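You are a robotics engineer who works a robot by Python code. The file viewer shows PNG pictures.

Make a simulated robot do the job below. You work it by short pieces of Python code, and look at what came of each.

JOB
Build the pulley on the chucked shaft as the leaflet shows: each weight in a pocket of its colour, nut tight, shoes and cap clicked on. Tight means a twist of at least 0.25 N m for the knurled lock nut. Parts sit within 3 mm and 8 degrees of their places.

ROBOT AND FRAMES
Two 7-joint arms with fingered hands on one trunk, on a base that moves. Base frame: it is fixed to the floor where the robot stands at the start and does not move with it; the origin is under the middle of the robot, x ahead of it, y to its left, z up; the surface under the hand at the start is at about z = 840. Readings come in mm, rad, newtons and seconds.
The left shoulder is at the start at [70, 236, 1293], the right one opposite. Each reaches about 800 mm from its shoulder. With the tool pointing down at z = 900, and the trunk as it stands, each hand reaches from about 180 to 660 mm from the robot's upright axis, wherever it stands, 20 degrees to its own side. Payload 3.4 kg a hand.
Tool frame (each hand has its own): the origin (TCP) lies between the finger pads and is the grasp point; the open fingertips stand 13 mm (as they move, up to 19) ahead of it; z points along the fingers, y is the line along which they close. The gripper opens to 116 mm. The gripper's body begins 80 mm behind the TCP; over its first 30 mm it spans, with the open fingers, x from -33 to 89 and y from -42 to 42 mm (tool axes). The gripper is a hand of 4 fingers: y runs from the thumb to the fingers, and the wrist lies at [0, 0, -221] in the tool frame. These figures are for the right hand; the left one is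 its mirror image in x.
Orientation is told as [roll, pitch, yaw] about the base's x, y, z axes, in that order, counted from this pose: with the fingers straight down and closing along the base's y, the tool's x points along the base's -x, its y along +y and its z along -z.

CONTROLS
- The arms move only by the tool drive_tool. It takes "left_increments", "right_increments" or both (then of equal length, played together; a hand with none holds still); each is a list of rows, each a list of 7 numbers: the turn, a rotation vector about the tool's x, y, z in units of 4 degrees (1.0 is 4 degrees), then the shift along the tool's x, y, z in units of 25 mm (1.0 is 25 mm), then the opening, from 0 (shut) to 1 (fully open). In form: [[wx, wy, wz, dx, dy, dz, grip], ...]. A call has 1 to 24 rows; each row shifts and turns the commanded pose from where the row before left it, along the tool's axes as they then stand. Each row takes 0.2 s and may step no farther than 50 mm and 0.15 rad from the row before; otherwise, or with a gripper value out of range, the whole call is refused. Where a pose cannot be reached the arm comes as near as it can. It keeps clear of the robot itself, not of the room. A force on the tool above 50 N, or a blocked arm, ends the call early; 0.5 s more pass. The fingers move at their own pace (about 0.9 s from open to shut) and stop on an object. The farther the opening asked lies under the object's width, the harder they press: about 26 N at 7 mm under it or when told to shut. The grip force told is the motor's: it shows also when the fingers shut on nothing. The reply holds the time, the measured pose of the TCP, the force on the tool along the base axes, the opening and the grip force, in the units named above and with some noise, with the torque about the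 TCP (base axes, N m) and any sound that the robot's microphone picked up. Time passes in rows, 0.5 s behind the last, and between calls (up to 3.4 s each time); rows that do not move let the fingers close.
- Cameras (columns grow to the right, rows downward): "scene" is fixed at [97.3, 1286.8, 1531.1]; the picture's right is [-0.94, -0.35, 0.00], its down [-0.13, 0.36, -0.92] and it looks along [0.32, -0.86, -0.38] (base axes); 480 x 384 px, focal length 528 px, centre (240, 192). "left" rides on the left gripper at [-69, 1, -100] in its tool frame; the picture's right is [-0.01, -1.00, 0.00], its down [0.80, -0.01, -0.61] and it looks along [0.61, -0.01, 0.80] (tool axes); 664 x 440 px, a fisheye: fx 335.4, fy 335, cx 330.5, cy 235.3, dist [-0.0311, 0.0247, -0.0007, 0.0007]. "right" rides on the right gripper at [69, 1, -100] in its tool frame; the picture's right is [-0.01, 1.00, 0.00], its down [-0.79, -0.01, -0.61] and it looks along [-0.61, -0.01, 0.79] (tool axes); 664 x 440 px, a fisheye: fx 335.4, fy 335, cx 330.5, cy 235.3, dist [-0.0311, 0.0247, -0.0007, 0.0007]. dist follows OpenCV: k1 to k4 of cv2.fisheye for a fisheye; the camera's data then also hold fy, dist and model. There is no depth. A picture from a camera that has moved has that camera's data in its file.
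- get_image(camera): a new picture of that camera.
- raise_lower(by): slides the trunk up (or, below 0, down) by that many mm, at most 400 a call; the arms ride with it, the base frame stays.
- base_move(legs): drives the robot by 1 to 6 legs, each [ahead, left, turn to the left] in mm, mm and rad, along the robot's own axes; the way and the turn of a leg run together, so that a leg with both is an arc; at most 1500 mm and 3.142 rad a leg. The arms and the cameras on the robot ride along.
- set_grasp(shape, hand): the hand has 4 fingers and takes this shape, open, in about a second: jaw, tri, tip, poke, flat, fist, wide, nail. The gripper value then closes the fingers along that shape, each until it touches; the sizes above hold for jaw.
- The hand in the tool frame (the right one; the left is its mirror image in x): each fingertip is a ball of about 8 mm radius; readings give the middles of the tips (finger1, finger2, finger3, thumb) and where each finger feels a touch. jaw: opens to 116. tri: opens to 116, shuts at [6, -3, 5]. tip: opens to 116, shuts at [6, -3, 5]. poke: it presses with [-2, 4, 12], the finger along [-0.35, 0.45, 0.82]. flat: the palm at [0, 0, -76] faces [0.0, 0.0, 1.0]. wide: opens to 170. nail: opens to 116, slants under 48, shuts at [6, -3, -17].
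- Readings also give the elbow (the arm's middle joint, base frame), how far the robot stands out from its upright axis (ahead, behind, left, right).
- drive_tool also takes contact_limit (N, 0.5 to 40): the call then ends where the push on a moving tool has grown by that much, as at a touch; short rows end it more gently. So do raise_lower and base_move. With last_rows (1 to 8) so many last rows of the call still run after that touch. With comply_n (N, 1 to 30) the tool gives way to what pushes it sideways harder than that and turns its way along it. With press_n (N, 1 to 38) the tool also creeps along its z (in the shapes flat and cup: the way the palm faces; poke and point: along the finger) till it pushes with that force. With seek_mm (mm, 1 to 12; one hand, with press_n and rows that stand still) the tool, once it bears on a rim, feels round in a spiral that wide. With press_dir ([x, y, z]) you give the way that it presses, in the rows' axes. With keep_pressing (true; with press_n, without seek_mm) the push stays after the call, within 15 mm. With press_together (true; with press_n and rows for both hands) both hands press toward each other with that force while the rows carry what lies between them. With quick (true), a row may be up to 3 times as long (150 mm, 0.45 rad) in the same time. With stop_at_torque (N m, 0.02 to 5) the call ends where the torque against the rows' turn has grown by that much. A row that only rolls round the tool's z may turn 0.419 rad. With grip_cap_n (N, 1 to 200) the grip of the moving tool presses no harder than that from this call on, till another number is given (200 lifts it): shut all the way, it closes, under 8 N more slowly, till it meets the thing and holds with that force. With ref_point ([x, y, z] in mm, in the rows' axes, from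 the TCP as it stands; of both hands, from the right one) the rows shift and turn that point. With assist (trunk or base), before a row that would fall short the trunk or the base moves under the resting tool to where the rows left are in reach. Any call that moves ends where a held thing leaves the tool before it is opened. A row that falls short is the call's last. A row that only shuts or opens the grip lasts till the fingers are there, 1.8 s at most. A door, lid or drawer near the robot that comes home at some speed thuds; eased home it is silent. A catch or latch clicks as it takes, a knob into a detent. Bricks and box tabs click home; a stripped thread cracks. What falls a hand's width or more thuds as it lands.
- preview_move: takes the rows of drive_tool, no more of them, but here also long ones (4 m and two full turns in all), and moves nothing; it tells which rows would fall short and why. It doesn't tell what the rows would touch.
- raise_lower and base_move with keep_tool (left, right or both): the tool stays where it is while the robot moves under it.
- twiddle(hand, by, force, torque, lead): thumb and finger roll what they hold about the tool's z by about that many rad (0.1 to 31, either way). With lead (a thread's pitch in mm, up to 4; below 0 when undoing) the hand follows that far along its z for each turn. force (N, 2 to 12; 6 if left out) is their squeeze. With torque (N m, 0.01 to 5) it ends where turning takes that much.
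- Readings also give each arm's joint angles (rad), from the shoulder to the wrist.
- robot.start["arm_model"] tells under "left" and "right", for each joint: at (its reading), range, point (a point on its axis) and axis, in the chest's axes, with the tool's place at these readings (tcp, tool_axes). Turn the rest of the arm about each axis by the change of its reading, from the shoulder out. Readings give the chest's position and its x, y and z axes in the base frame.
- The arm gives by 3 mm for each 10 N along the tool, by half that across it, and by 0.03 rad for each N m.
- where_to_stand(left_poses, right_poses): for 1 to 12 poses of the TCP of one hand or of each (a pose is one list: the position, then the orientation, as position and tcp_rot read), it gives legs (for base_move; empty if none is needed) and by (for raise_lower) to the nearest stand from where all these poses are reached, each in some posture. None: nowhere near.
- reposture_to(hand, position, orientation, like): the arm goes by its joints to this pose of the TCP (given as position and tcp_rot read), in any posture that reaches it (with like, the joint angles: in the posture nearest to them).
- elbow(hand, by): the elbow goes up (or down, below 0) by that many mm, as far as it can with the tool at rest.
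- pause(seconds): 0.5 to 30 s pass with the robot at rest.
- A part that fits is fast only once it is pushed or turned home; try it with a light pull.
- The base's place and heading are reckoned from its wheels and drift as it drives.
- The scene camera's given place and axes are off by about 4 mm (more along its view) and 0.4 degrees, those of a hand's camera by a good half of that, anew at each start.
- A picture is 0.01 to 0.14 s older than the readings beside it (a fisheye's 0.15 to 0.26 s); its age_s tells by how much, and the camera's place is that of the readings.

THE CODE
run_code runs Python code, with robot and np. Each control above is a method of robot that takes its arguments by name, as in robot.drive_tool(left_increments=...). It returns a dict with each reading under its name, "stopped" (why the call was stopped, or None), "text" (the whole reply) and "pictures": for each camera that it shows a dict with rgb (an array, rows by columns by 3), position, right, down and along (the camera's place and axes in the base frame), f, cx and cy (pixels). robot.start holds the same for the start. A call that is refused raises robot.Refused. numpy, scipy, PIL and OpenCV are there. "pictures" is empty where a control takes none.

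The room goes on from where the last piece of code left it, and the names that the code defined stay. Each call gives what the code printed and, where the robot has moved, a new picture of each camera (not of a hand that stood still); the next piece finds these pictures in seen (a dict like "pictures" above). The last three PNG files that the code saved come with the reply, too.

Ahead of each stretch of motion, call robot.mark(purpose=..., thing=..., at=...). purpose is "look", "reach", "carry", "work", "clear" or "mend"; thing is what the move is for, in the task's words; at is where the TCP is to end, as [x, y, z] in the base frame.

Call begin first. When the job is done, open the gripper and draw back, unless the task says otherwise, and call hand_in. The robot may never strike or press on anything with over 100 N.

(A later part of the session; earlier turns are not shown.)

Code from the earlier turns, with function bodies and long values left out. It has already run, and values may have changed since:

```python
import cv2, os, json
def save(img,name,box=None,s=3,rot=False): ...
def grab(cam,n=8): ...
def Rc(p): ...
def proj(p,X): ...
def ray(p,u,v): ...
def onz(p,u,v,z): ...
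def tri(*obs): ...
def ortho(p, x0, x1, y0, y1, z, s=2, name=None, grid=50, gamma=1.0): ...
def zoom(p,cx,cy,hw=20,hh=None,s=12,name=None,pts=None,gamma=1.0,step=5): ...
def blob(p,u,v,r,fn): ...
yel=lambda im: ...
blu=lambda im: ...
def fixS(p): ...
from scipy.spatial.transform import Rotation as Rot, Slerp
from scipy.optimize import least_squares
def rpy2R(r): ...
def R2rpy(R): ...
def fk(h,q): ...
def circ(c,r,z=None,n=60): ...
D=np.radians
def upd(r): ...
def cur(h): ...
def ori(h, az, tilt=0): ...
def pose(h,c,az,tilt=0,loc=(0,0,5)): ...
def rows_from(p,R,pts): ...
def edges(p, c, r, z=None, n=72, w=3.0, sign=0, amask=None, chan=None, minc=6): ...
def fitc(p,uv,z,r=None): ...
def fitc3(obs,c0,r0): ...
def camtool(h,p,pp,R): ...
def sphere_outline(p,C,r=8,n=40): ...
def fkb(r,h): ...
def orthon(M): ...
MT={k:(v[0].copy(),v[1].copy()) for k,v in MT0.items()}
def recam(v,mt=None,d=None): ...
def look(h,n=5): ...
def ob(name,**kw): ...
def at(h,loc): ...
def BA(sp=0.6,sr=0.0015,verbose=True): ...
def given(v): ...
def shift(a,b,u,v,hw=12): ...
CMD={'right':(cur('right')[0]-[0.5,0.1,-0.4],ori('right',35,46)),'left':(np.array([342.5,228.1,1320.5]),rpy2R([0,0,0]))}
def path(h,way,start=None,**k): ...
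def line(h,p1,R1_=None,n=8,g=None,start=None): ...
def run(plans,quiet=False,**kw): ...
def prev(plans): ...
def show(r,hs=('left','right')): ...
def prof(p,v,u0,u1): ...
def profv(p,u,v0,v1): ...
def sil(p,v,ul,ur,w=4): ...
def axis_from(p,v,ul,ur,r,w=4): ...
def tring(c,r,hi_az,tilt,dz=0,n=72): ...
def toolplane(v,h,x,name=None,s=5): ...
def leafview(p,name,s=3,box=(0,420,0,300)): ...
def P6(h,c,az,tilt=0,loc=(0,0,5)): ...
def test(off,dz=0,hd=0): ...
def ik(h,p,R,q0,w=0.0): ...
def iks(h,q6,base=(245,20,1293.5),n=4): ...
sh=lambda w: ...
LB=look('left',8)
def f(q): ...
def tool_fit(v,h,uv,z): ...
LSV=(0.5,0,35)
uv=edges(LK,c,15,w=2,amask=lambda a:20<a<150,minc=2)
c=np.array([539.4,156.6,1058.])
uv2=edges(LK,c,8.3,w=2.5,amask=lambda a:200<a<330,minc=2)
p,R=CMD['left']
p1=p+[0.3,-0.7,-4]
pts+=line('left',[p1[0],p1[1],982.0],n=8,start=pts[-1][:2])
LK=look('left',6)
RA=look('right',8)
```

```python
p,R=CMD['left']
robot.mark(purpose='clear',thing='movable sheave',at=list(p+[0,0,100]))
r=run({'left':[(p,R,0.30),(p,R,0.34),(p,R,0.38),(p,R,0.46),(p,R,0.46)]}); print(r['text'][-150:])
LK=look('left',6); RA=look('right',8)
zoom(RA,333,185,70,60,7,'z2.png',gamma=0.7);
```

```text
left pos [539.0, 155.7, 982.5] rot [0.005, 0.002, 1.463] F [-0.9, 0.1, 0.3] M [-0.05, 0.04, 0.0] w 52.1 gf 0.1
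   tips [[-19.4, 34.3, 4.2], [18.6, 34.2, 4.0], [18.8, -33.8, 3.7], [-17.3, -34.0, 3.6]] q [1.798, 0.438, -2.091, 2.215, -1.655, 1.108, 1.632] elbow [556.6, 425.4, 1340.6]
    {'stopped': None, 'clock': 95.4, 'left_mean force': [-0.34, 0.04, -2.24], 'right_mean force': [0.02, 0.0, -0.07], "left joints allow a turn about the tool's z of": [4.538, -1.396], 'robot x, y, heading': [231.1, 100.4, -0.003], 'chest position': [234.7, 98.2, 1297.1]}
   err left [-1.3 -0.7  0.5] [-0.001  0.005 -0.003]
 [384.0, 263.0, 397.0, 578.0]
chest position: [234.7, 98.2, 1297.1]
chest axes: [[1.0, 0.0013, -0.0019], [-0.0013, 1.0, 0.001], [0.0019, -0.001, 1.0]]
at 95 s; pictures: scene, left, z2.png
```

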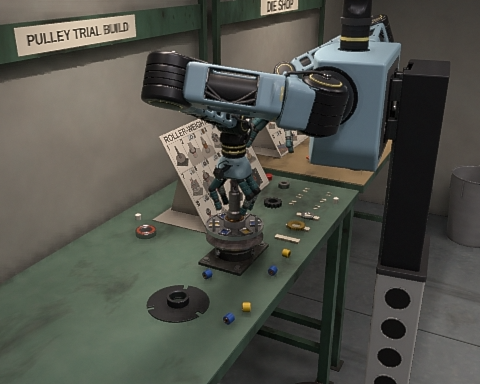

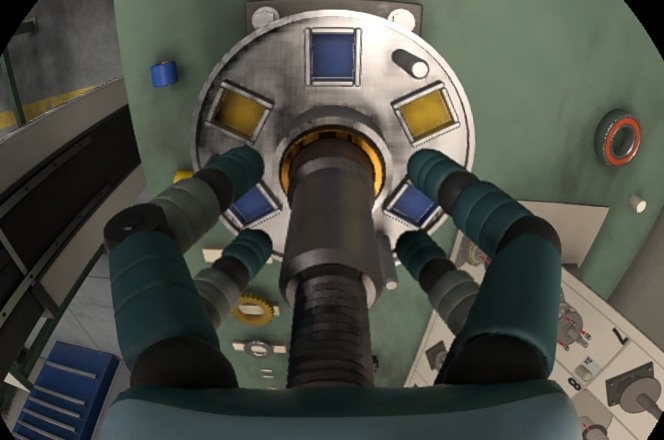

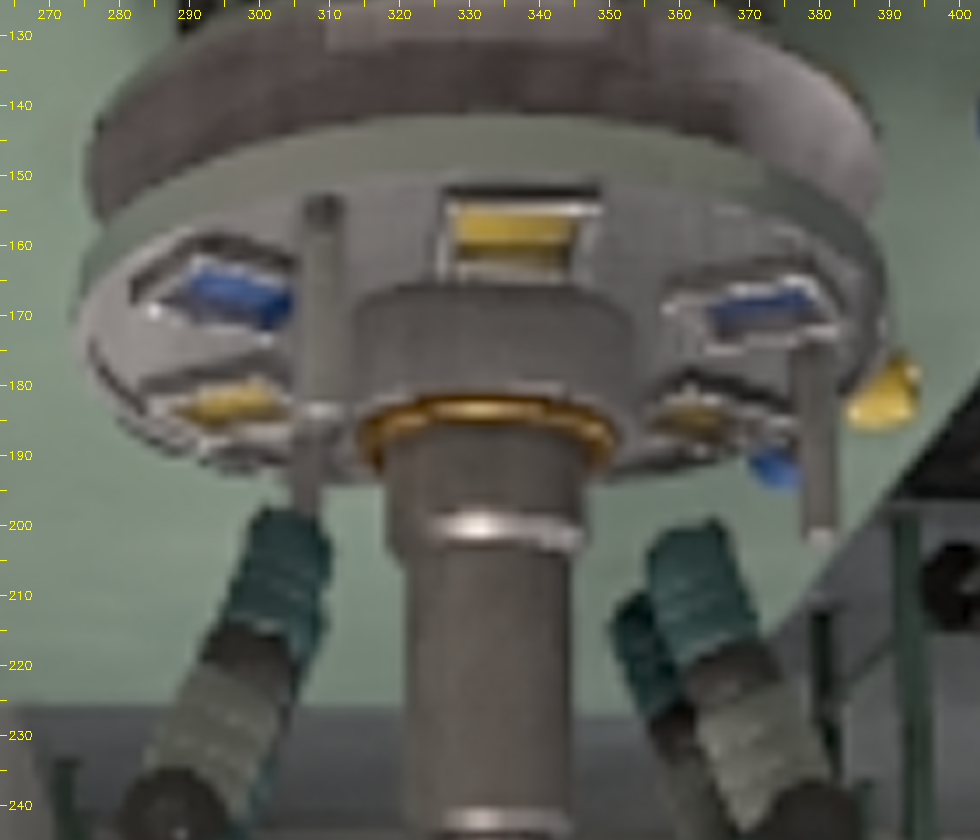

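```python
LS=LK
def pockets(p,z,c0,rmax=70):
    im=p['f32']; out=[]
    xs=np.arange(c0[0]-75,c0[0]+75,0.25); ys=np.arange(c0[1]-75,c0[1]+75,0.25); X,Y=np.meshgrid(xs,ys,indexing='ij')
    uv=proj(p,np.stack([X,Y,np.full_like(X,z)],-1)).astype(np.float32); o=cv2.remap(im.astype(np.float32),uv[...,0],uv[...,1],cv2.INTER_LINEAR)
    rr=np.hypot(X-c0[0],Y-c0[1]); s=o.sum(-1)+1
    for n,m in (('y',(o[...,0]-o[...,2])/s>0.2),('b',(o[...,2]-o[...,0])/s>0.1)):
        k,l,stt,cen=cv2.connectedComponentsWithStats((m&(rr>34)&(rr<66)).astype(np.uint8))
        for i in range(1,k):
            if stt[i,4]>1500:
                x,y=X[l==i].mean(),Y[l==i].mean(); out.append((n,round(x,1),round(y,1),round(stt[i,4]/16),round(np.degrees(np.arctan2(y-c0[1],x-c0[0]))%360,1),round(np.hypot(x-c0[0],y-c0[1]),1)))
    return out
for z in (933,936): print(z,np.array(pockets(LS,z,(539,156)),dtype=object))
A=recam(LB)
ortho(A,390,600,80,460,851,4,'z1.png',grid=20);
```

```text
933 [['y' np.float64(496.9) np.float64(183.9) 372 np.float64(146.5) np.float64(50.5)]
 ['y' np.float64(585.2) np.float64(175.0) 392 np.float64(22.3) np.float64(49.9)]
 ['b' np.float64(492.0) np.float64(145.3) 733 np.float64(192.8) np.float64(48.2)]
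 ['b' np.float64(543.5) np.float64(206.0) 332 np.float64(84.9) np.float64(50.2)]
 ['b' np.float64(584.6) np.float64(135.3) 792 np.float64(335.6) np.float64(50.1)]]
936 [['y' np.float64(497.8) np.float64(184.7) 358 np.float64(145.1) np.float64(50.2)]
 ['y' np.float64(584.4) np.float64(176.0) 376 np.float64(23.7) np.float64(49.6)]
 ['b' np.float64(493.0) np.float64(146.9) 703 np.float64(191.2) np.float64(46.9)]
 ['b' np.float64(543.5) np.float64(206.3) 318 np.float64(84.9) np.float64(50.5)]
 ['b' np.float64(583.8) np.float64(137.0) 762 np.float64(337.1) np.float64(48.7)]]
at 95 s; pictures: z1.png
```

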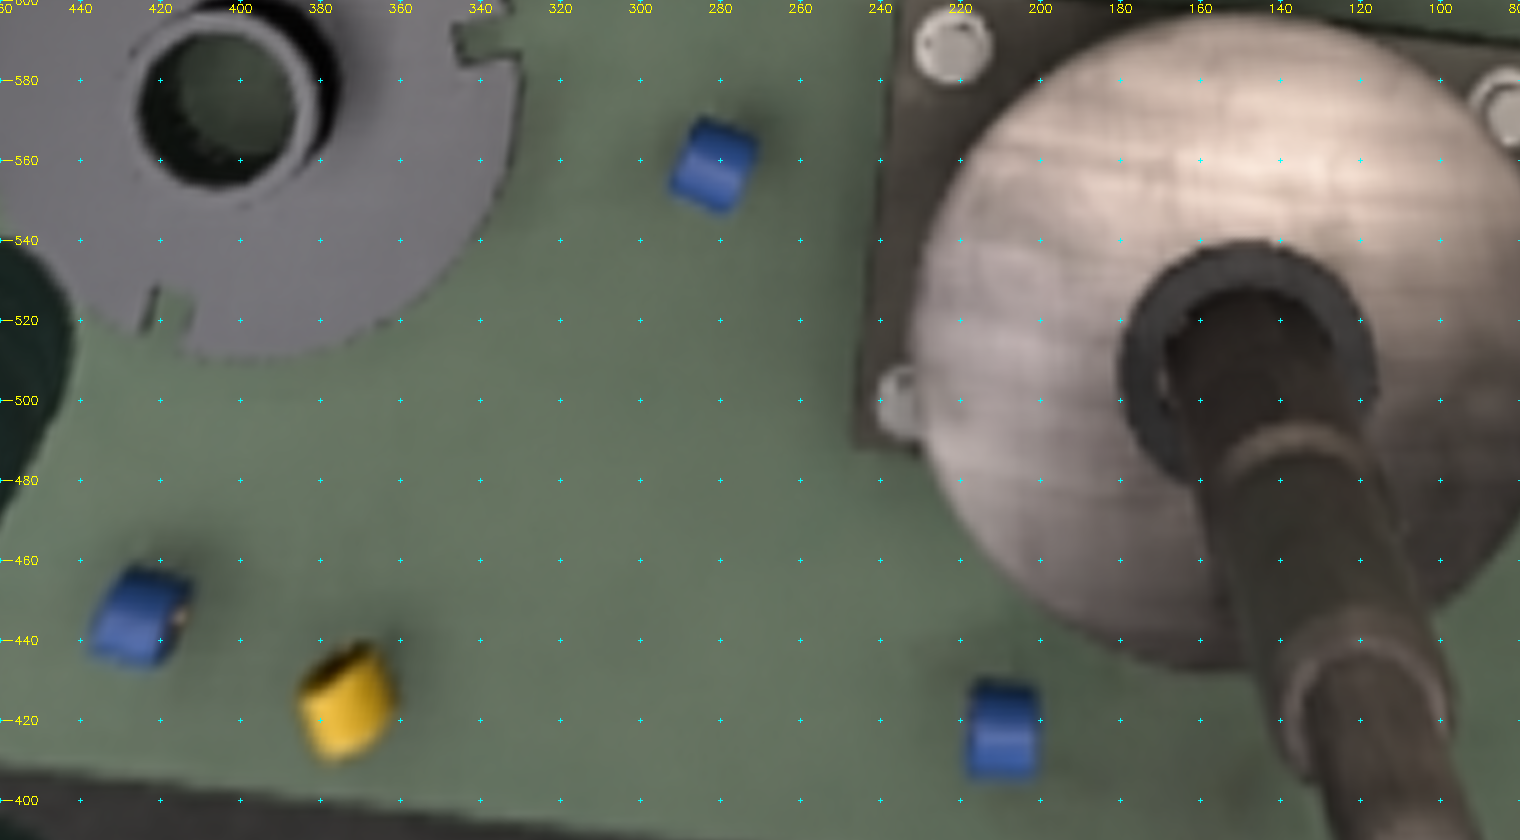

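```python
def wori(h,az,lam,rho):
    # lam: body leans the way the camera looks; rho: body leans to the left of that way (deg)
    Rz=Rot.from_euler('z',D(az)).as_matrix()
    return Rz@Rot.from_euler('x',-D(rho)).as_matrix()@Rz.T@ori(h,az,-lam)
def clear(off,up,shift_in,lam,rho,psi,rel=3,half=14.5):
    # pocket at azimuth 180 (camera looks along +x); pin on the right side (-y)
    R=wori('right',psi,lam,rho); Rz=Rot.from_euler('z',D(psi)).as_matrix()
    c=np.array([-50+shift_in,0,10+rel]); t=c+Rz@np.array([off,0,up])
    o=t-R@np.array([-19,0,4.5]); s=np.linspace(0,1,40)[:,None]
    tip=np.array([-19,-half,4.5]); kn=np.array([-19,-(41.5+(half-14.5)*0.65),-34]); F=o+(tip+(kn-tip)*s)@R.T; rad=8.3+s[:,0]*1.2
    d=np.hypot(np.clip(np.hypot(F[:,0]+50.8,F[:,1]+29.4)-3,0,None),np.clip(F[:,2]-34,0,None))-rad
    zz=np.linspace(88,127,20); P=(np.stack([0*zz,0*zz,zz],-1)-o)@R
    m=P[:,2]<-72; pal=(-33-P[m,0]).min()-9.7
    lo=(o+R@np.array([-19,half,4.5]))[2]-8
    return round(d.min(),1),round(pal,1),round(lo,1)
for a in [(4.5,2,1.5,9,10,0),(4.5,2,1.5,8,10,3),(4.5,2,1.5,8,10,-3),(4.5,2,1.5,7,14,0),(4.5,2,1.5,7,18,0),(3,2,1.5,8,18,0),(5.5,1,2,7,12,0),(6,0,2,7,0,0)]:
    print(a,[clear(*a,rel=x) for x in (3,6,9)],clear(*a,half=18))
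```

```text
(4.5, 2, 1.5, 9, 10, 0) [(np.float64(-0.2), np.float64(2.5), np.float64(4.5)), (np.float64(0.4), np.float64(3.0), np.float64(7.5)), (np.float64(1.1), np.float64(3.4), np.float64(10.5))] (np.float64(-1.6), np.float64(2.5), np.float64(3.9))
(4.5, 2, 1.5, 8, 10, 3) [(np.float64(0.7), np.float64(4.5), np.float64(4.5)), (np.float64(1.3), np.float64(4.9), np.float64(7.5)), (np.float64(2.0), np.float64(5.3), np.float64(10.5))] (np.float64(-0.5), np.float64(4.5), np.float64(3.9))
(4.5, 2, 1.5, 8, 10, -3) [(np.float64(-1.6), np.float64(4.4), np.float64(4.5)), (np.float64(-0.8), np.float64(4.8), np.float64(7.5)), (np.float64(0.1), np.float64(5.2), np.float64(10.5))] (np.float64(-3.1), np.float64(4.4), np.float64(3.9))
(4.5, 2, 1.5, 7, 14, 0) [(np.float64(0.6), np.float64(6.7), np.float64(3.5)), (np.float64(1.3), np.float64(7.1), np.float64(6.5)), (np.float64(2.1), np.float64(7.4), np.float64(9.5))] (np.float64(-1.1), np.float64(6.7), np.float64(2.6))
(4.5, 2, 1.5, 7, 18, 0) [(np.float64(2.0), np.float64(7.0), np.float64(2.5)), (np.float64(2.6), np.float64(7.3), np.float64(5.5)), (np.float64(3.2), np.float64(7.7), np.float64(8.5))] (np.float64(0.0), np.float64(7.0), np.float64(1.4))
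(3, 2, 1.5, 8, 18, 0) [(np.float64(1.2), np.float64(6.5), np.float64(2.5)), (np.float64(1.9), np.float64(6.9), np.float64(5.5)), (np.float64(2.6), np.float64(7.3), np.float64(8.5))] (np.float64(-0.9), np.float64(6.5), np.float64(1.4))
(5.5, 1, 2, 7, 12, 0) [(np.float64(0.9), np.float64(5.0), np.float64(3.0)), (np.float64(1.5), np.float64(5.4), np.float64(6.0)), (np.float64(2.2), np.float64(5.7), np.float64(9.0))] (np.float64(-0.4), np.float64(5.0), np.float64(2.3))
(6, 0, 2, 7, 0, 0) [(np.float64(-0.7), np.float64(4.1), np.float64(5.0)), (np.float64(-0.6), np.float64(4.5), np.float64(8.0)), (np.float64(-0.4), np.float64(4.8), np.float64(11.0))] (np.float64(-1.1), np.float64(4.1), np.float64(5.0))
at 95 s; pictures: none, as the robot has not moved
```

```python
for a in [(3.5,2,1.5,9,8,10),(3.5,2,1.5,9,8,12),(3.5,2,1,9,8,14),(3,2,1,9,6,14),(3,1.5,1,9,4,16),(4,2,1,9,8,10)]:
    print(a,[tuple(map(float,clear(*a,rel=x))) for x in (2,4,6)],tuple(map(float,clear(*a,half=18,rel=4))))
```

```text
(3.5, 2, 1.5, 9, 8, 10) [(2.5, 2.7, 4.0), (2.6, 3.0, 6.0), (2.9, 3.3, 8.0)] (1.8, 3.0, 5.5)
(3.5, 2, 1.5, 9, 8, 12) [(3.4, 2.4, 4.0), (3.5, 2.7, 6.0), (3.6, 3.0, 8.0)] (2.7, 2.7, 5.5)
(3.5, 2, 1, 9, 8, 14) [(3.8, 2.6, 4.0), (3.9, 2.9, 6.0), (4.0, 3.2, 8.0)] (3.1, 2.9, 5.5)
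(3, 2, 1, 9, 6, 14) [(3.1, 2.9, 4.5), (3.2, 3.2, 6.5), (3.3, 3.5, 8.5)] (2.5, 3.2, 6.1)
(3, 1.5, 1, 9, 4, 16) [(3.9, 2.3, 4.5), (3.9, 2.6, 6.5), (3.9, 2.9, 8.5)] (3.3, 2.6, 6.2)
(4, 2, 1, 9, 8, 10) [(2.5, 2.7, 4.0), (2.7, 3.0, 6.0), (2.9, 3.3, 8.0)] (1.8, 3.0, 5.5)
at 95 s; pictures: none, as the robot has not moved
```

```python
for a in [(3,1.5,3,6.5,5,12),(3,1.5,3,7,5,6),(3,1.5,3,7,5,0),(2.5,1.5,3,7,6,12)]:
    print(a,[tuple(map(float,clear(*a,rel=x))) for x in (2,4,6)],tuple(map(float,clear(*a,half=18,rel=4))))
robot.mark(purpose='clear',thing='movable sheave',at=[539,156,1100])
r=upd(robot.raise_lower(by=115)); show(r)
CMD['right']=cur('right'); CMD['left']=(cur('left')[0],CMD['left'][1])
LT=look('left',6); RB=look('right',8)
RBc=RB; RB=np.diag([-1.,1,-1])
ortho(LT,390,620,80,460,851,4,'z1.png',grid=20);
```

```text
(3, 1.5, 3, 6.5, 5, 12) [(3.2, 6.3, 4.2), (3.3, 6.5, 6.2), (3.4, 6.7, 8.2)] (2.8, 6.5, 5.9)
(3, 1.5, 3, 7, 5, 6) [(0.6, 6.0, 4.2), (0.8, 6.2, 6.2), (1.0, 6.5, 8.2)] (0.1, 6.2, 5.9)
(3, 1.5, 3, 7, 5, 0) [(-2.1, 6.2, 4.2), (-1.9, 6.4, 6.2), (-1.5, 6.7, 8.2)] (-2.8, 6.4, 5.9)
(2.5, 1.5, 3, 7, 6, 12) [(2.9, 5.8, 4.0), (3.0, 6.1, 6.0), (3.2, 6.3, 8.0)] (2.5, 6.1, 5.6)
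left pos [539.5, 155.2, 1096.2] rot [0.004, -0.001, 1.464] F [0.3, 0.1, -0.2] M [0.02, -0.04, 0.0] w 52.5 gf 0.0
   tips [[-19.4, 34.1, 4.7], [18.6, 34.2, 4.0], [18.8, -33.8, 3.7], [-18.5, -35.3, 4.9]] q [1.812, 0.428, -2.103, 2.213, -1.646, 1.094, 1.635] elbow [557.0, 427.8, 1456.2]
right pos [541.1, -115.8, 1177.0] rot [0.001, -0.698, 1.569] F [0.4, 0.2, 0.0] M [0.03, 0.02, 0.02] w 115.5 gf 0.0
   tips [[19.0, 65.2, 4.7], [-18.9, 65.7, 4.8], [-18.8, -66.0, 4.9], [18.2, -66.3, 4.8]] q [0.445, 1.827, -0.782, 2.372, 2.238, -0.852, -2.88] elbow [302.3, -404.9, 1465.6]
    {'stopped': None, 'clock': 97.4, 'robot x, y, heading': [231.1, 100.4, -0.003], 'chest position': [236.6, 97.1, 1411.9]}
at 97 s; pictures: scene, right, left, z1.png
```

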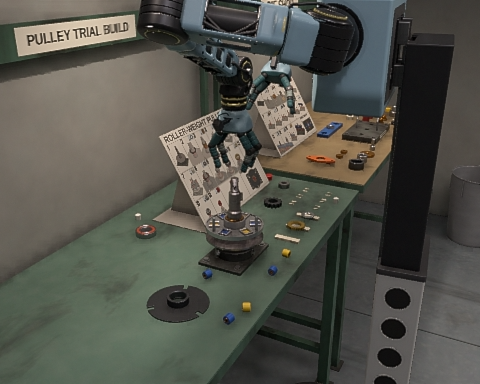

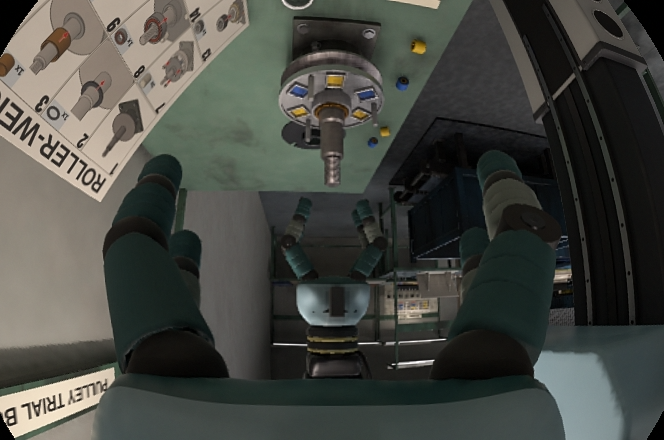

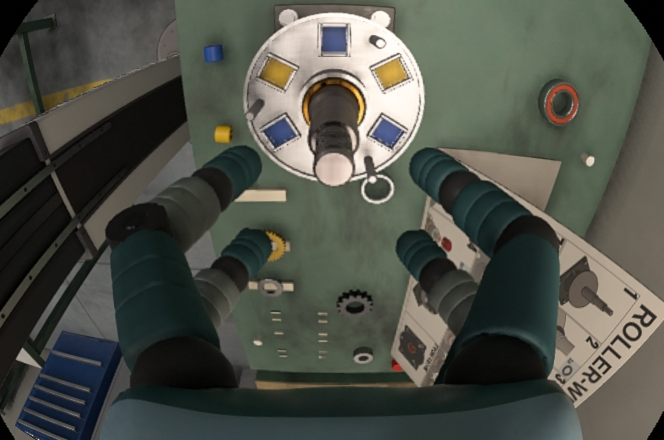

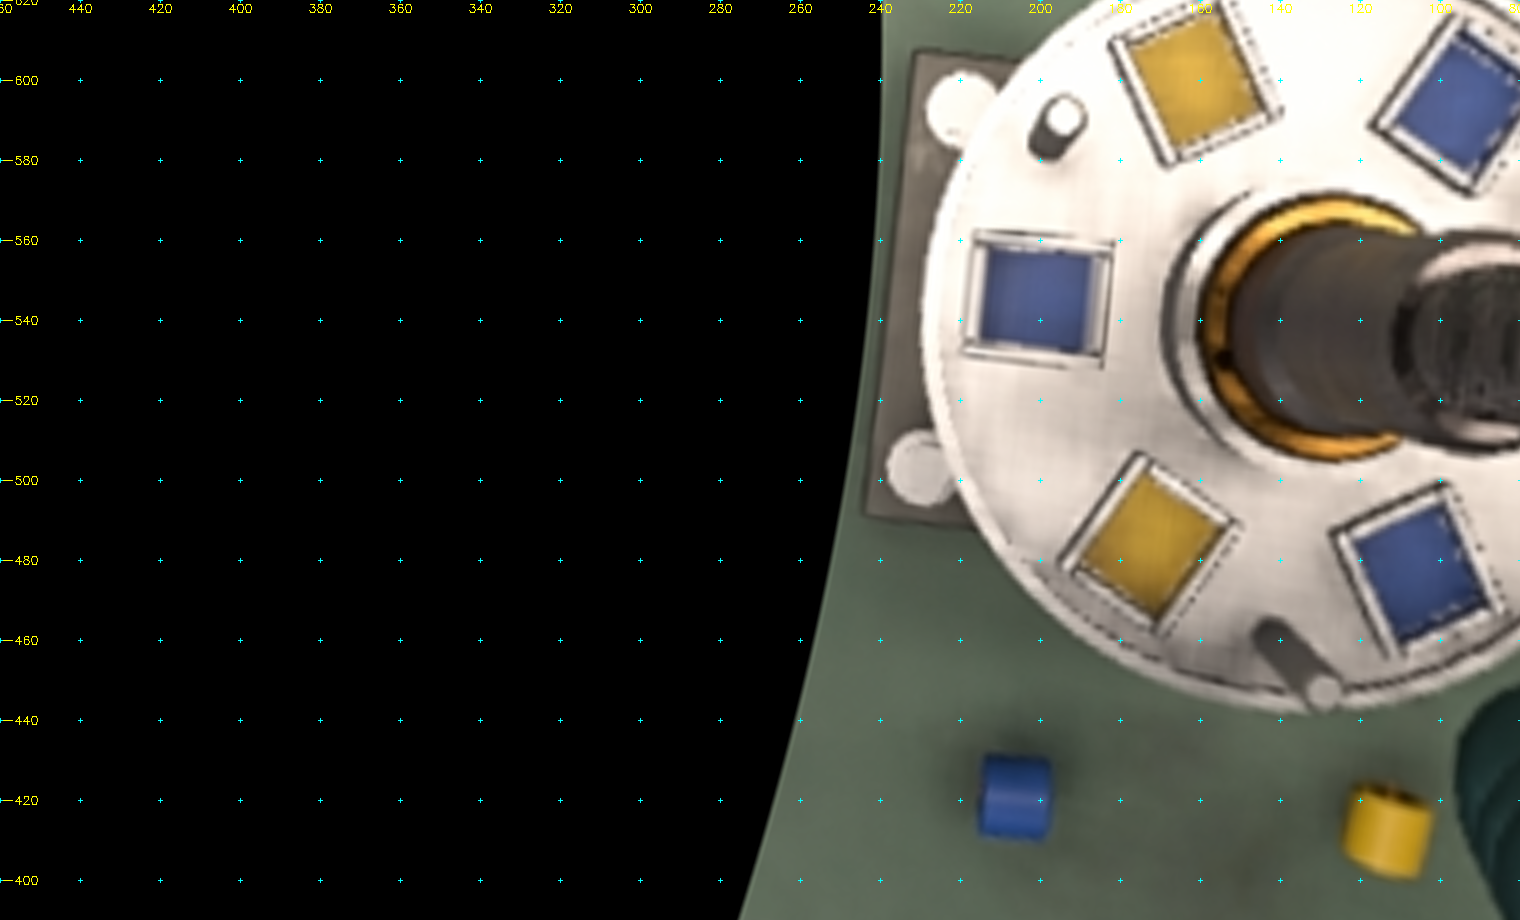

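```python
def farloc(h): return np.array([19.,0,4.5]) if h=='left' else np.array([-19.,0,4.5])
def wpose(h,c,az0,s,psi=12,rho=5,lam=6.5,off=3,up=1.5):
    # s=+1 yellow (pin on the right), -1 blue
    R=wori(h,az0+s*psi,lam,s*rho); t=np.array(c,float)+off*np.array([np.cos(D(az0)),np.sin(D(az0)),0])+[0,0,up]
    return t-R@farloc(h),R
def cylpts(c,ax,r,L,n=48):
    ax=ax/np.linalg.norm(ax); u=np.cross(ax,[0.01,0.02,1]); u/=np.linalg.norm(u); v=np.cross(ax,u); a=np.linspace(0,2*np.pi,n,endpoint=False)
    ring=np.outer(np.cos(a),u)+np.outer(np.sin(a),v)
    return np.vstack([c+ax*e*(L/2-k)+ring*(r-0.8+k) for e in(1,-1) for k in(0,0.8)])
from scipy.spatial import ConvexHull
def colour(im,col):
    s=im.sum(-1)+12
    return (im[...,0]-im[...,2])/s if col=='y' else (im[...,2]-im[...,1])/s
def fitw(p,c,az,col,free=False,RL=(10,16),thr=None,name=None):
    uv0=proj(p,np.array(c,float)); rad=np.linalg.norm(proj(p,cylpts(np.array(c,float),np.array([1.,0,0]),10,16))-uv0,axis=1).max()*1.5
    K=4; x0,y0=int(max(uv0[0]-rad,0)),int(max(uv0[1]-rad,0)); sub=p['f32'][y0:int(uv0[1]+rad),x0:int(uv0[0]+rad)].astype(np.float32)
    sub=cv2.resize(sub,None,fx=K,fy=K,interpolation=cv2.INTER_CUBIC)
    m=(colour(sub,col)>(thr or (0.2 if col=='y' else 0.06))).astype(np.uint8); k,l,stt,cen=cv2.connectedComponentsWithStats(m); i=1+stt[1:,4].argmax()
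    cn=max(cv2.findContours((l==i).astype(np.uint8),cv2.RETR_EXTERNAL,cv2.CHAIN_APPROX_NONE)[0],key=len)[::4,0].astype(float)
    cn=(cn+0.5)/K-0.5+[x0,y0]
    def f(q):
        r_,L_=(q[3],q[4]) if free else RL
        P=proj(p,cylpts(np.array([q[0],q[1],c[2]]),np.array([np.cos(q[2]),np.sin(q[2]),0]),r_,L_)); E=ConvexHull(P).equations
        return (cn@E[:,:2].T+E[:,2]).max(1)
    c1=onz(p,*cn.mean(0),c[2])
    s=least_squares(f,[c1[0],c1[1],D(az)]+([10,16] if free else []),loss='cauchy',f_scale=0.5); q=s.x
    r_,L_=(q[3],q[4]) if free else RL
    if name:
        P=proj(p,cylpts(np.array([q[0],q[1],c[2]]),np.array([np.cos(q[2]),np.sin(q[2]),0]),r_,L_))
        zoom(p,uv0[0],uv0[1],rad*1.2,rad*1.2,int(350/rad),name,pts=P[ConvexHull(P).vertices],gamma=0.7,step=10)
    print('weight',q[:2].round(2),'axis',round(np.degrees(q[2]),1),q[3:].round(2),'res',np.median(abs(s.fun)).round(2))
    return np.array([q[0],q[1],c[2]]),np.degrees(q[2])
WT={}
WT['y2']=fitw(recam(LB),(424.5,373,851),33,'y'); WT['b2']=fitw(recam(LB),(446,425,851),73,'b'); WT['b3']=fitw(recam(LB),(559,282,851),72,'b')
WT['b1']=fitw(LT,(421,206,851),88,'b'); WT['y1']=fitw(LT,(412,113,851),162,'y')
c,ax=WT['y2']
a=wpose('left',c+[0,0,32],ax+270,1)
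way=[(*pose('left',(490,270,1050),285),0.4),(*a,0.36)]
prev({'left':way+[(*wpose('left',c,ax+270,1),0.2),(*wpose('left',(495,188,1000),324.4,1),0.1),(*wpose('left',(501,183,944),324.4,1),0.1)]})
robot.mark(purpose='reach',thing='yellow weight',at=list(wpose('left',c,ax+270,1)[0]))
r=run({'left':path('left',way,step=40)})
LW1=look('left',6); cw,aw=fitw(LW1,c,ax,'y',free=True,name='z1.png')
```

```text
weight [424.81 373.03] axis 27.4 [] res 0.18
weight [445.58 425.31] axis 69.3 [] res 0.34
weight [558.35 281.39] axis 73.4 [] res 0.33
weight [420.74 206.37] axis 82.8 [] res 0.23
weight [412.78 113.55] axis 167.5 [] res 0.11
every row is in reach
left fingertips at the last pose, as now bent (base frame): [[456.0, 167.0, 953.0], [491.0, 151.0, 950.0], [518.0, 213.0, 944.0], [484.0, 230.0, 947.0]]
left pos [415.3, 386.2, 892.0] rot [0.085, -0.116, 2.246] F [0.5, -0.3, 0.0] M [0.03, 0.0, 0.01] w 41.1 gf 0.1
   tips [[-18.9, 29.0, 4.9], [19.4, 28.8, 5.4], [19.0, -28.9, 4.7], [-19.3, -29.1, 4.2]] q [0.953, 1.213, -2.133, 2.115, -2.419, 0.92, 1.96] elbow [390.5, 582.2, 1327.4]
    {'stopped': None, 'clock': 100.9, "left joints allow a turn about the tool's z of": [5.061, -1.047], 'robot x, y, heading': [231.1, 100.4, -0.003], 'chest position': [233.8, 98.6, 1410.3]}
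   err left [0.3 1.3 0.9] [ 0.004 -0.    -0.003]
weight [428.33 373.29] axis 21.9 [ 9.81 16.57] res 0.14
at 101 s; pictures: scene, left, z1.png
```

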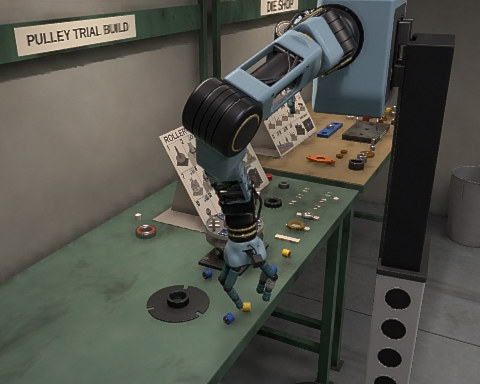

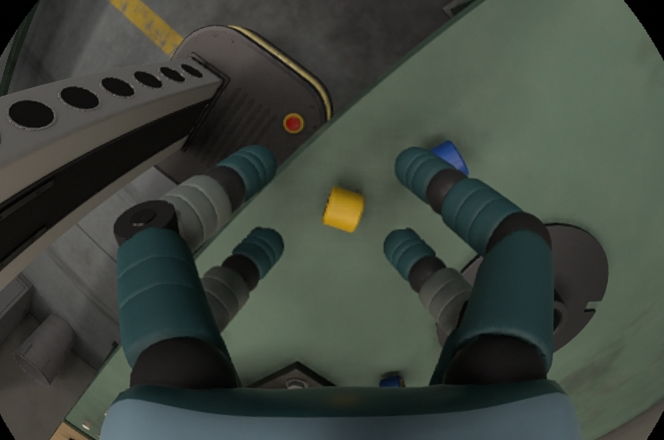

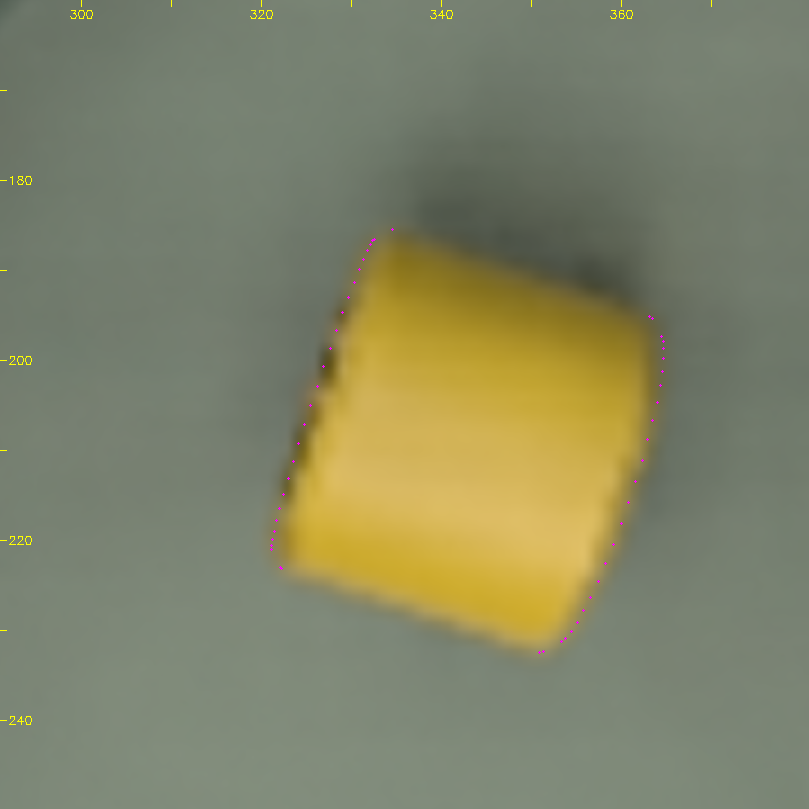

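```python
def wpick(h,c,az0,s,pre=0,dz=0,**k):
    p,R=wpose(h,c,az0,s,**k); axv=np.array([-np.sin(D(az0)),np.cos(D(az0)),0]); Q=Rot.from_rotvec(axv*D(pre)).as_matrix()
    return np.array(c)+Q@(p-np.array(c))+[0,0,dz],Q@R
def rfit(views,c,az,col,RL=None):
    CN=[]
    for p in views:
        uv0=proj(p,np.array(c,float)); rad=np.linalg.norm(proj(p,cylpts(np.array(c,float),np.array([1.,0,0]),10,16))-uv0,axis=1).max()*1.5
        K=4; x0,y0=int(max(uv0[0]-rad,0)),int(max(uv0[1]-rad,0)); sub=p['f32'][y0:int(uv0[1]+rad),x0:int(uv0[0]+rad)].astype(np.float32)
        sub=cv2.resize(sub,None,fx=K,fy=K,interpolation=cv2.INTER_CUBIC)
        m=(colour(sub,col)>(0.2 if col=='y' else 0.06)).astype(np.uint8); k,l,stt,cen=cv2.connectedComponentsWithStats(m); i=1+stt[1:,4].argmax()
        cn=max(cv2.findContours((l==i).astype(np.uint8),cv2.RETR_EXTERNAL,cv2.CHAIN_APPROX_NONE)[0],key=len)[::4,0].astype(float)
        CN.append((cn+0.5)/K-0.5+[x0,y0])
    def f(q):
        r_,L_=RL or q[4:6]; out=[]
        for p,cn in zip(views,CN):
            E=ConvexHull(proj(p,cylpts(q[:3],np.array([np.cos(q[3]),np.sin(q[3]),0]),r_,L_))).equations; out.append((cn@E[:,:2].T+E[:,2]).max(1))
        return np.concatenate(out)
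    s=least_squares(f,[*c,D(az)]+([] if RL else [9.8,16.5]),loss='cauchy',f_scale=0.5); q=s.x
    print('roller',q[:3].round(2),round(np.degrees(q[3]),1),q[4:].round(2),'res',np.median(abs(s.fun)).round(2)); return q[:3],np.degrees(q[3])
a=wpick('left',cw,aw+270,1,pre=12,dz=5,up=2.5)
r=run({'left':path('left',[(*a,0.23)],step=9,astep=0.07)})
LW2=look('left',6); c2,a2=fitw(LW2,cw,aw,'y',free=True,name='z1.png'); c3,a3=rfit([LW1,LW2],cw,aw,'y'); print(at('left',farloc('left')))
```

```text
left pos [421.4, 384.3, 869.3] rot [0.042, -0.318, 2.165] F [0.1, 0.5, 0.1] M [0.01, -0.02, 0.04] w 27.8 gf 0.1
   tips [[-18.8, 20.7, 5.3], [18.9, 21.5, 4.0], [19.0, -21.1, 5.1], [-18.6, -21.8, 3.3]] q [0.93, 0.969, -2.119, 1.965, -2.339, 1.136, 1.977] elbow [435.3, 546.6, 1293.7]
    {'stopped': None, 'clock': 102.3, "left joints allow a turn about the tool's z of": [5.061, -1.222], 'robot x, y, heading': [231.1, 100.4, -0.003], 'chest position': [234.3, 98.3, 1410.3]}
   err left [0.9 0.3 1.3] [ 0.001 -0.002  0.002]
weight [428.14 373.73] axis 22.6 [ 9.75 16.73] res 0.19
roller [427.61 374.47 853.74] 22.2 [ 9.58 16.37] res 0.19
[430.56 370.41 859.09]
at 102 s; pictures: scene, left, z1.png
```

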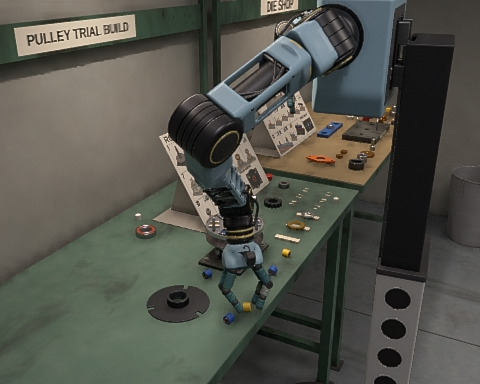

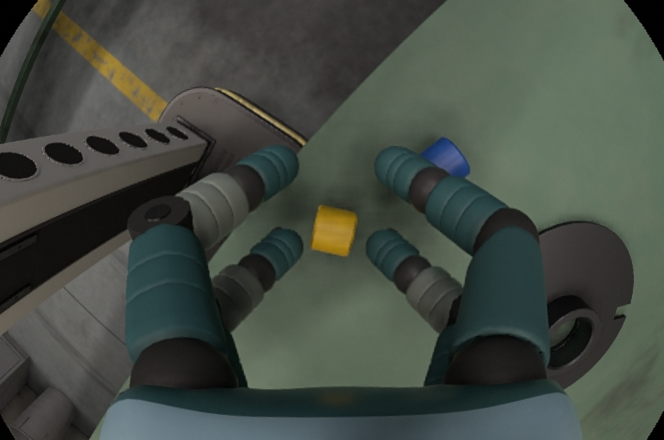

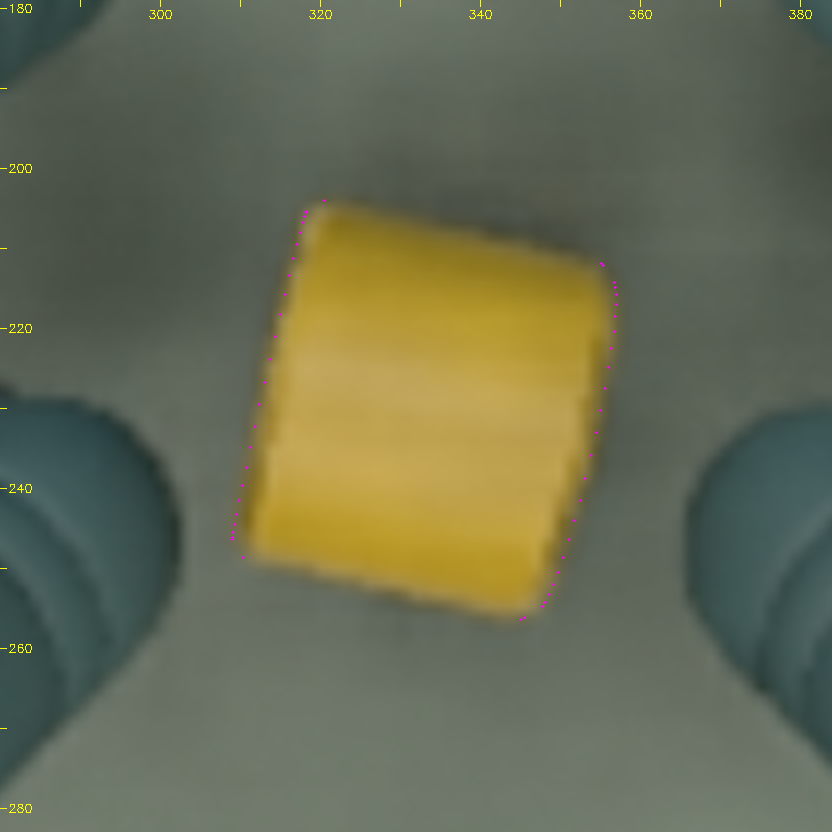

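```python
def intool(h,v,c,az,col,RL=(9.75,16.5),name=None):
    # pose of a held roller in the tool frame, from its outline
    p=dict(v); t,M=MT[h]; p['position']=t; p['right'],p['down'],p['along']=M
    uv0=proj(p,c); rad=42; K=4; x0,y0=int(uv0[0]-rad),int(uv0[1]-rad)
    sub=cv2.resize(p['f32'][y0:y0+2*rad,x0:x0+2*rad].astype(np.float32),None,fx=K,fy=K,interpolation=cv2.INTER_CUBIC)
    zoom(p,uv0[0],uv0[1],60,50,8,name,gamma=0.7,step=10)
p,R=CMD['left']
d=np.array([429.5,370.5,853.3])-at('left',farloc('left'))
r=run({'left':line('left',p+d,n=4)},contact_limit=2.5,quiet=True); print(r['stopped'],at('left',farloc('left')))
LW3=look('left',4); fitw(LW3,cw,aw,'y',RL=(9.75,16.6))
p,R=CMD['left']
r=run({'left':[(p,R,0.0)]*3},grip_cap_n=7)
LW4=look('left',6); zoom(LW4,333,235,70,55,8,'z1.png',gamma=0.7,step=10);
```

```text
None [428.63 370.18 854.69]
weight [426.8  372.85] axis 22.7 [] res 0.26
left pos [419.3, 383.6, 864.5] rot [0.043, -0.318, 2.165] F [0.6, 0.2, -0.7] M [0.0, 0.01, 0.02] w 4.3 gf 6.9
   tips [[-18.3, 4.6, 4.0], [19.7, 14.7, 4.7], [18.9, -13.4, 4.1], [-19.0, -6.8, 4.1]] q [0.916, 0.956, -2.119, 1.944, -2.344, 1.126, 1.981] elbow [434.3, 545.6, 1291.3]
    {'stopped': None, 'clock': 105.5, 'left_mean force': [-0.01, 0.01, -0.21], 'left_touch': [None, [18.9, 9.3, 4.5], [18.1, -8.1, 5.0], None], 'right_mean force': [-0.07, -0.07, -0.2], "left joints allow a turn about the tool's z of": [5.061, -1.222], 'robot x, y, heading': [231.1, 100.4, -0.003], 'chest position': [234.1, 98.4, 1410.3]}
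   err left [-0.1 -0.5  2.3] [ 0.001 -0.001  0.002]
at 106 s; pictures: scene, left, z1.png
```

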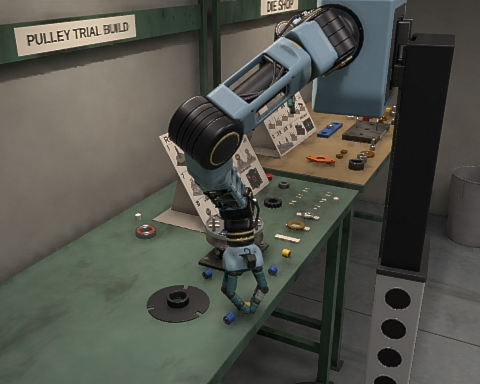

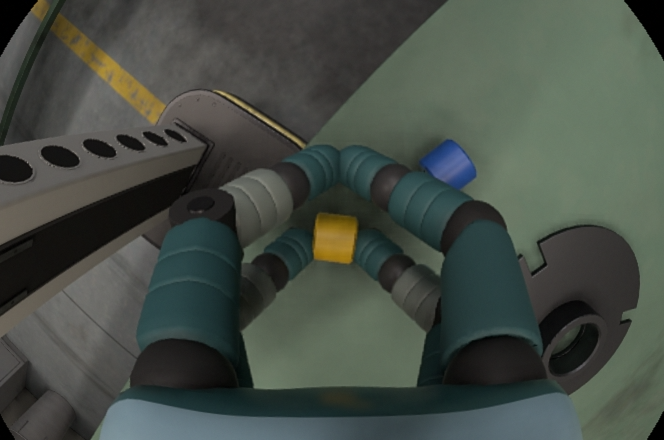

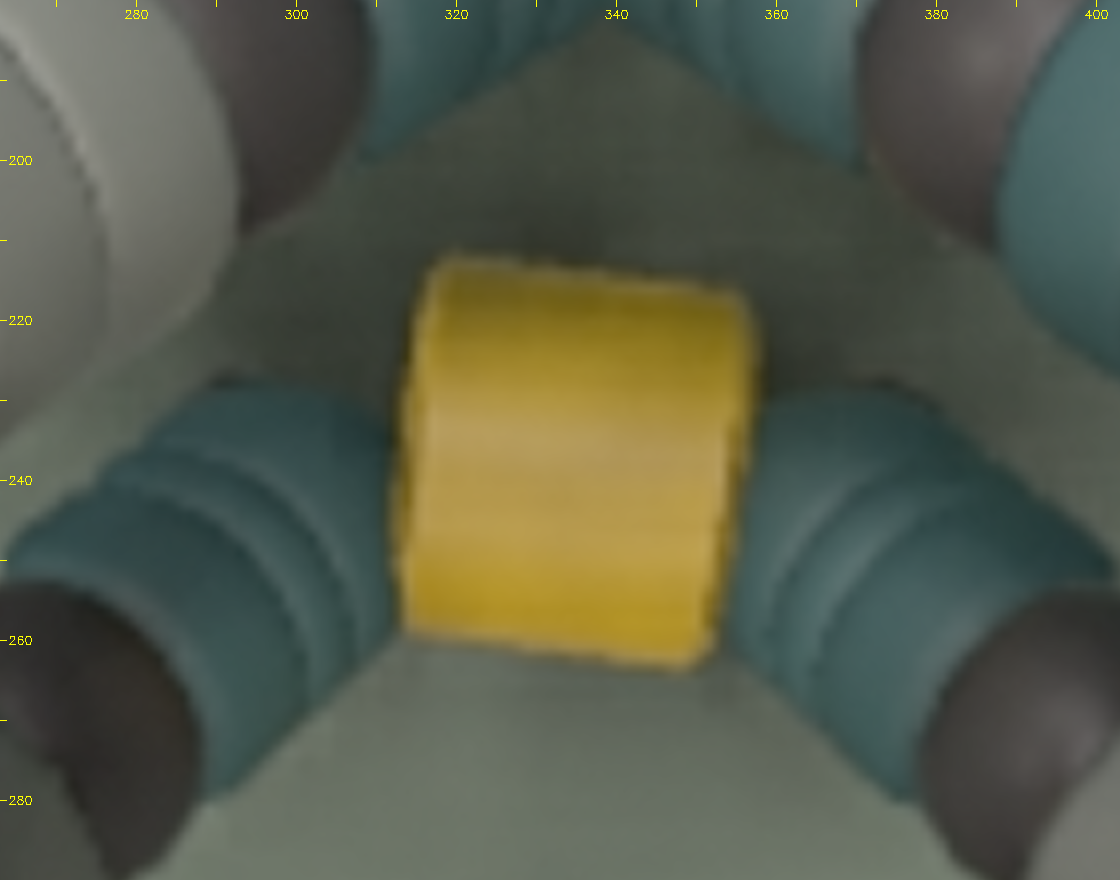

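```python
HELD={}
def held(h,v,c,ax,col):
    c,ax=fitw(v,c,ax,col,RL=(9.75,16.6)); p,R=v['tcp']
    HELD[h]=(R.T@(c-p),R.T@np.array([np.cos(D(ax)),np.sin(D(ax)),0]))
    a=HELD[h][1]; 
    if a[1]<0: HELD[h]=(HELD[h][0],-a)
    print('in tool',HELD[h][0].round(2),HELD[h][1].round(3))
SC0=np.array([539.2,155.9]); PZ=931.0
def place(h,phi,lam=7,shift=3,rel=4,dpsi=0,tan=0,cen=None):
    ct,at_=HELD[h]; cen=SC0 if cen is None else cen
    f=-np.array([np.cos(D(phi)),np.sin(D(phi)),0]); l=np.array([-f[1],f[0],0])
    Q=Rot.from_euler('z',D(dpsi)).as_matrix()
    aw=Q@l*(1 if h=='right' else -1)
    z=np.array([0,0,1.]); z=z-at_*(z@at_); z/=np.linalg.norm(z)
    zw=-(np.array([0,0,1.])*np.cos(D(lam))+Q@f*np.sin(D(lam)))
    R=np.stack([aw,zw,np.cross(aw,zw)],1)@np.stack([at_,z,np.cross(at_,z)],1).T
    c=np.array([*cen,PZ+9.8+rel])-f*(50-shift)+l*tan
    return c-R@ct,R
def margins(h,p,R,phi,s,half=14.2,cen=None):
    cen=SC0 if cen is None else cen
    pin=cen+58.7*np.array([np.cos(D(phi+30*s)),np.sin(D(phi+30*s))]); x=farloc(h)[0]; t=np.linspace(0,1,40)[:,None]; d=[]; lo=[]
    for sg in(1,-1):
        tip=np.array([x,sg*half,4.5]); kn=np.array([x,sg*(41.5+(half-14.5)*0.65),-34]); F=p+(tip+(kn-tip)*t)@R.T
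        d.append((np.hypot(np.clip(np.hypot(*(F[:,:2]-pin).T)-3,0,None),np.clip(F[:,2]-PZ-34,0,None))-8.3-1.2*t[:,0]).min()); lo.append(F[0,2]-8-PZ)
    zz=np.linspace(1019,1058,20); P=(np.stack([0*zz+cen[0],0*zz+cen[1],zz],-1)-p)@R; m=P[:,2]<-72
    pal=(P[m,0]*np.sign(x)-33).min()-9.7
    return 'pin %.1f palm %.1f tip-low %.1f'%(min(d),pal,min(lo))
held('left',LW4,cw,aw+5,'y')
for k in [dict(),dict(lam=9),dict(lam=8,dpsi=3),dict(lam=8,dpsi=3,shift=3.5,rel=4.5)]:
    print(k,margins('left',*place('left',144.4,**k),144.4,1),margins('left',*place('left',144.4,**k),144.4,1,17.5))
p,R=CMD['left']
hov=place('left',144.4,lam=8,dpsi=2,shift=-1,rel=26)
way=[(p+[0,0,45],R),(hov[0]+[-30,40,22],hov[1]),(hov[0]+[-5,4,14],hov[1]),hov]
robot.mark(purpose='carry',thing='yellow weight',at=list(place('left',144.4)[0]))
r=run({'left':path('left',way,step=28,blend=15)})
LW5=look('left',6); zoom(LW5,333,235,90,70,7,'z1.png',gamma=0.8,step=10);
```

```text
weight [427.54 372.05] axis 29.9 [] res 0.4
in tool [17.69 -0.72  8.37] [-0.069  0.995  0.065]
{} pin -1.1 palm 7.2 tip-low 8.7 pin -1.9 palm 7.2 tip-low 8.5
{'lam': 9} pin -0.5 palm 3.1 tip-low 8.7 pin -1.2 palm 3.1 tip-low 8.5
{'lam': 8, 'dpsi': 3} pin 0.5 palm 4.9 tip-low 8.7 pin -0.1 palm 4.9 tip-low 8.5
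{'lam': 8, 'dpsi': 3, 'shift': 3.5, 'rel': 4.5} pin 1.0 palm 4.5 tip-low 9.2 pin 0.4 palm 4.5 tip-low 9.0
left pos [485.0, 193.7, 978.3] rot [0.057, -0.146, 2.623] F [0.5, -0.2, -0.7] M [0.0, 0.01, 0.0] w 4.4 gf 6.7
   tips [[-18.3, 4.6, 4.0], [19.7, 14.7, 4.7], [18.9, -13.4, 4.1], [-19.0, -6.8, 4.1]] q [1.023, 0.661, -1.801, 2.112, -2.093, 1.37, 2.602] elbow [497.1, 479.6, 1282.7]
    {'stopped': None, 'clock': 108.9, 'left_touch': [None, [19.2, 8.8, 4.2], [18.1, -7.3, 4.8], None], "left joints allow a turn about the tool's z of": [5.76, -1.047], 'robot x, y, heading': [231.1, 100.4, -0.003], 'chest position': [235.2, 99.0, 1411.8]}
   err left [1.6 0.3 0.7] [-0.     0.003 -0.001]
at 109 s; pictures: scene, left, z1.png
```

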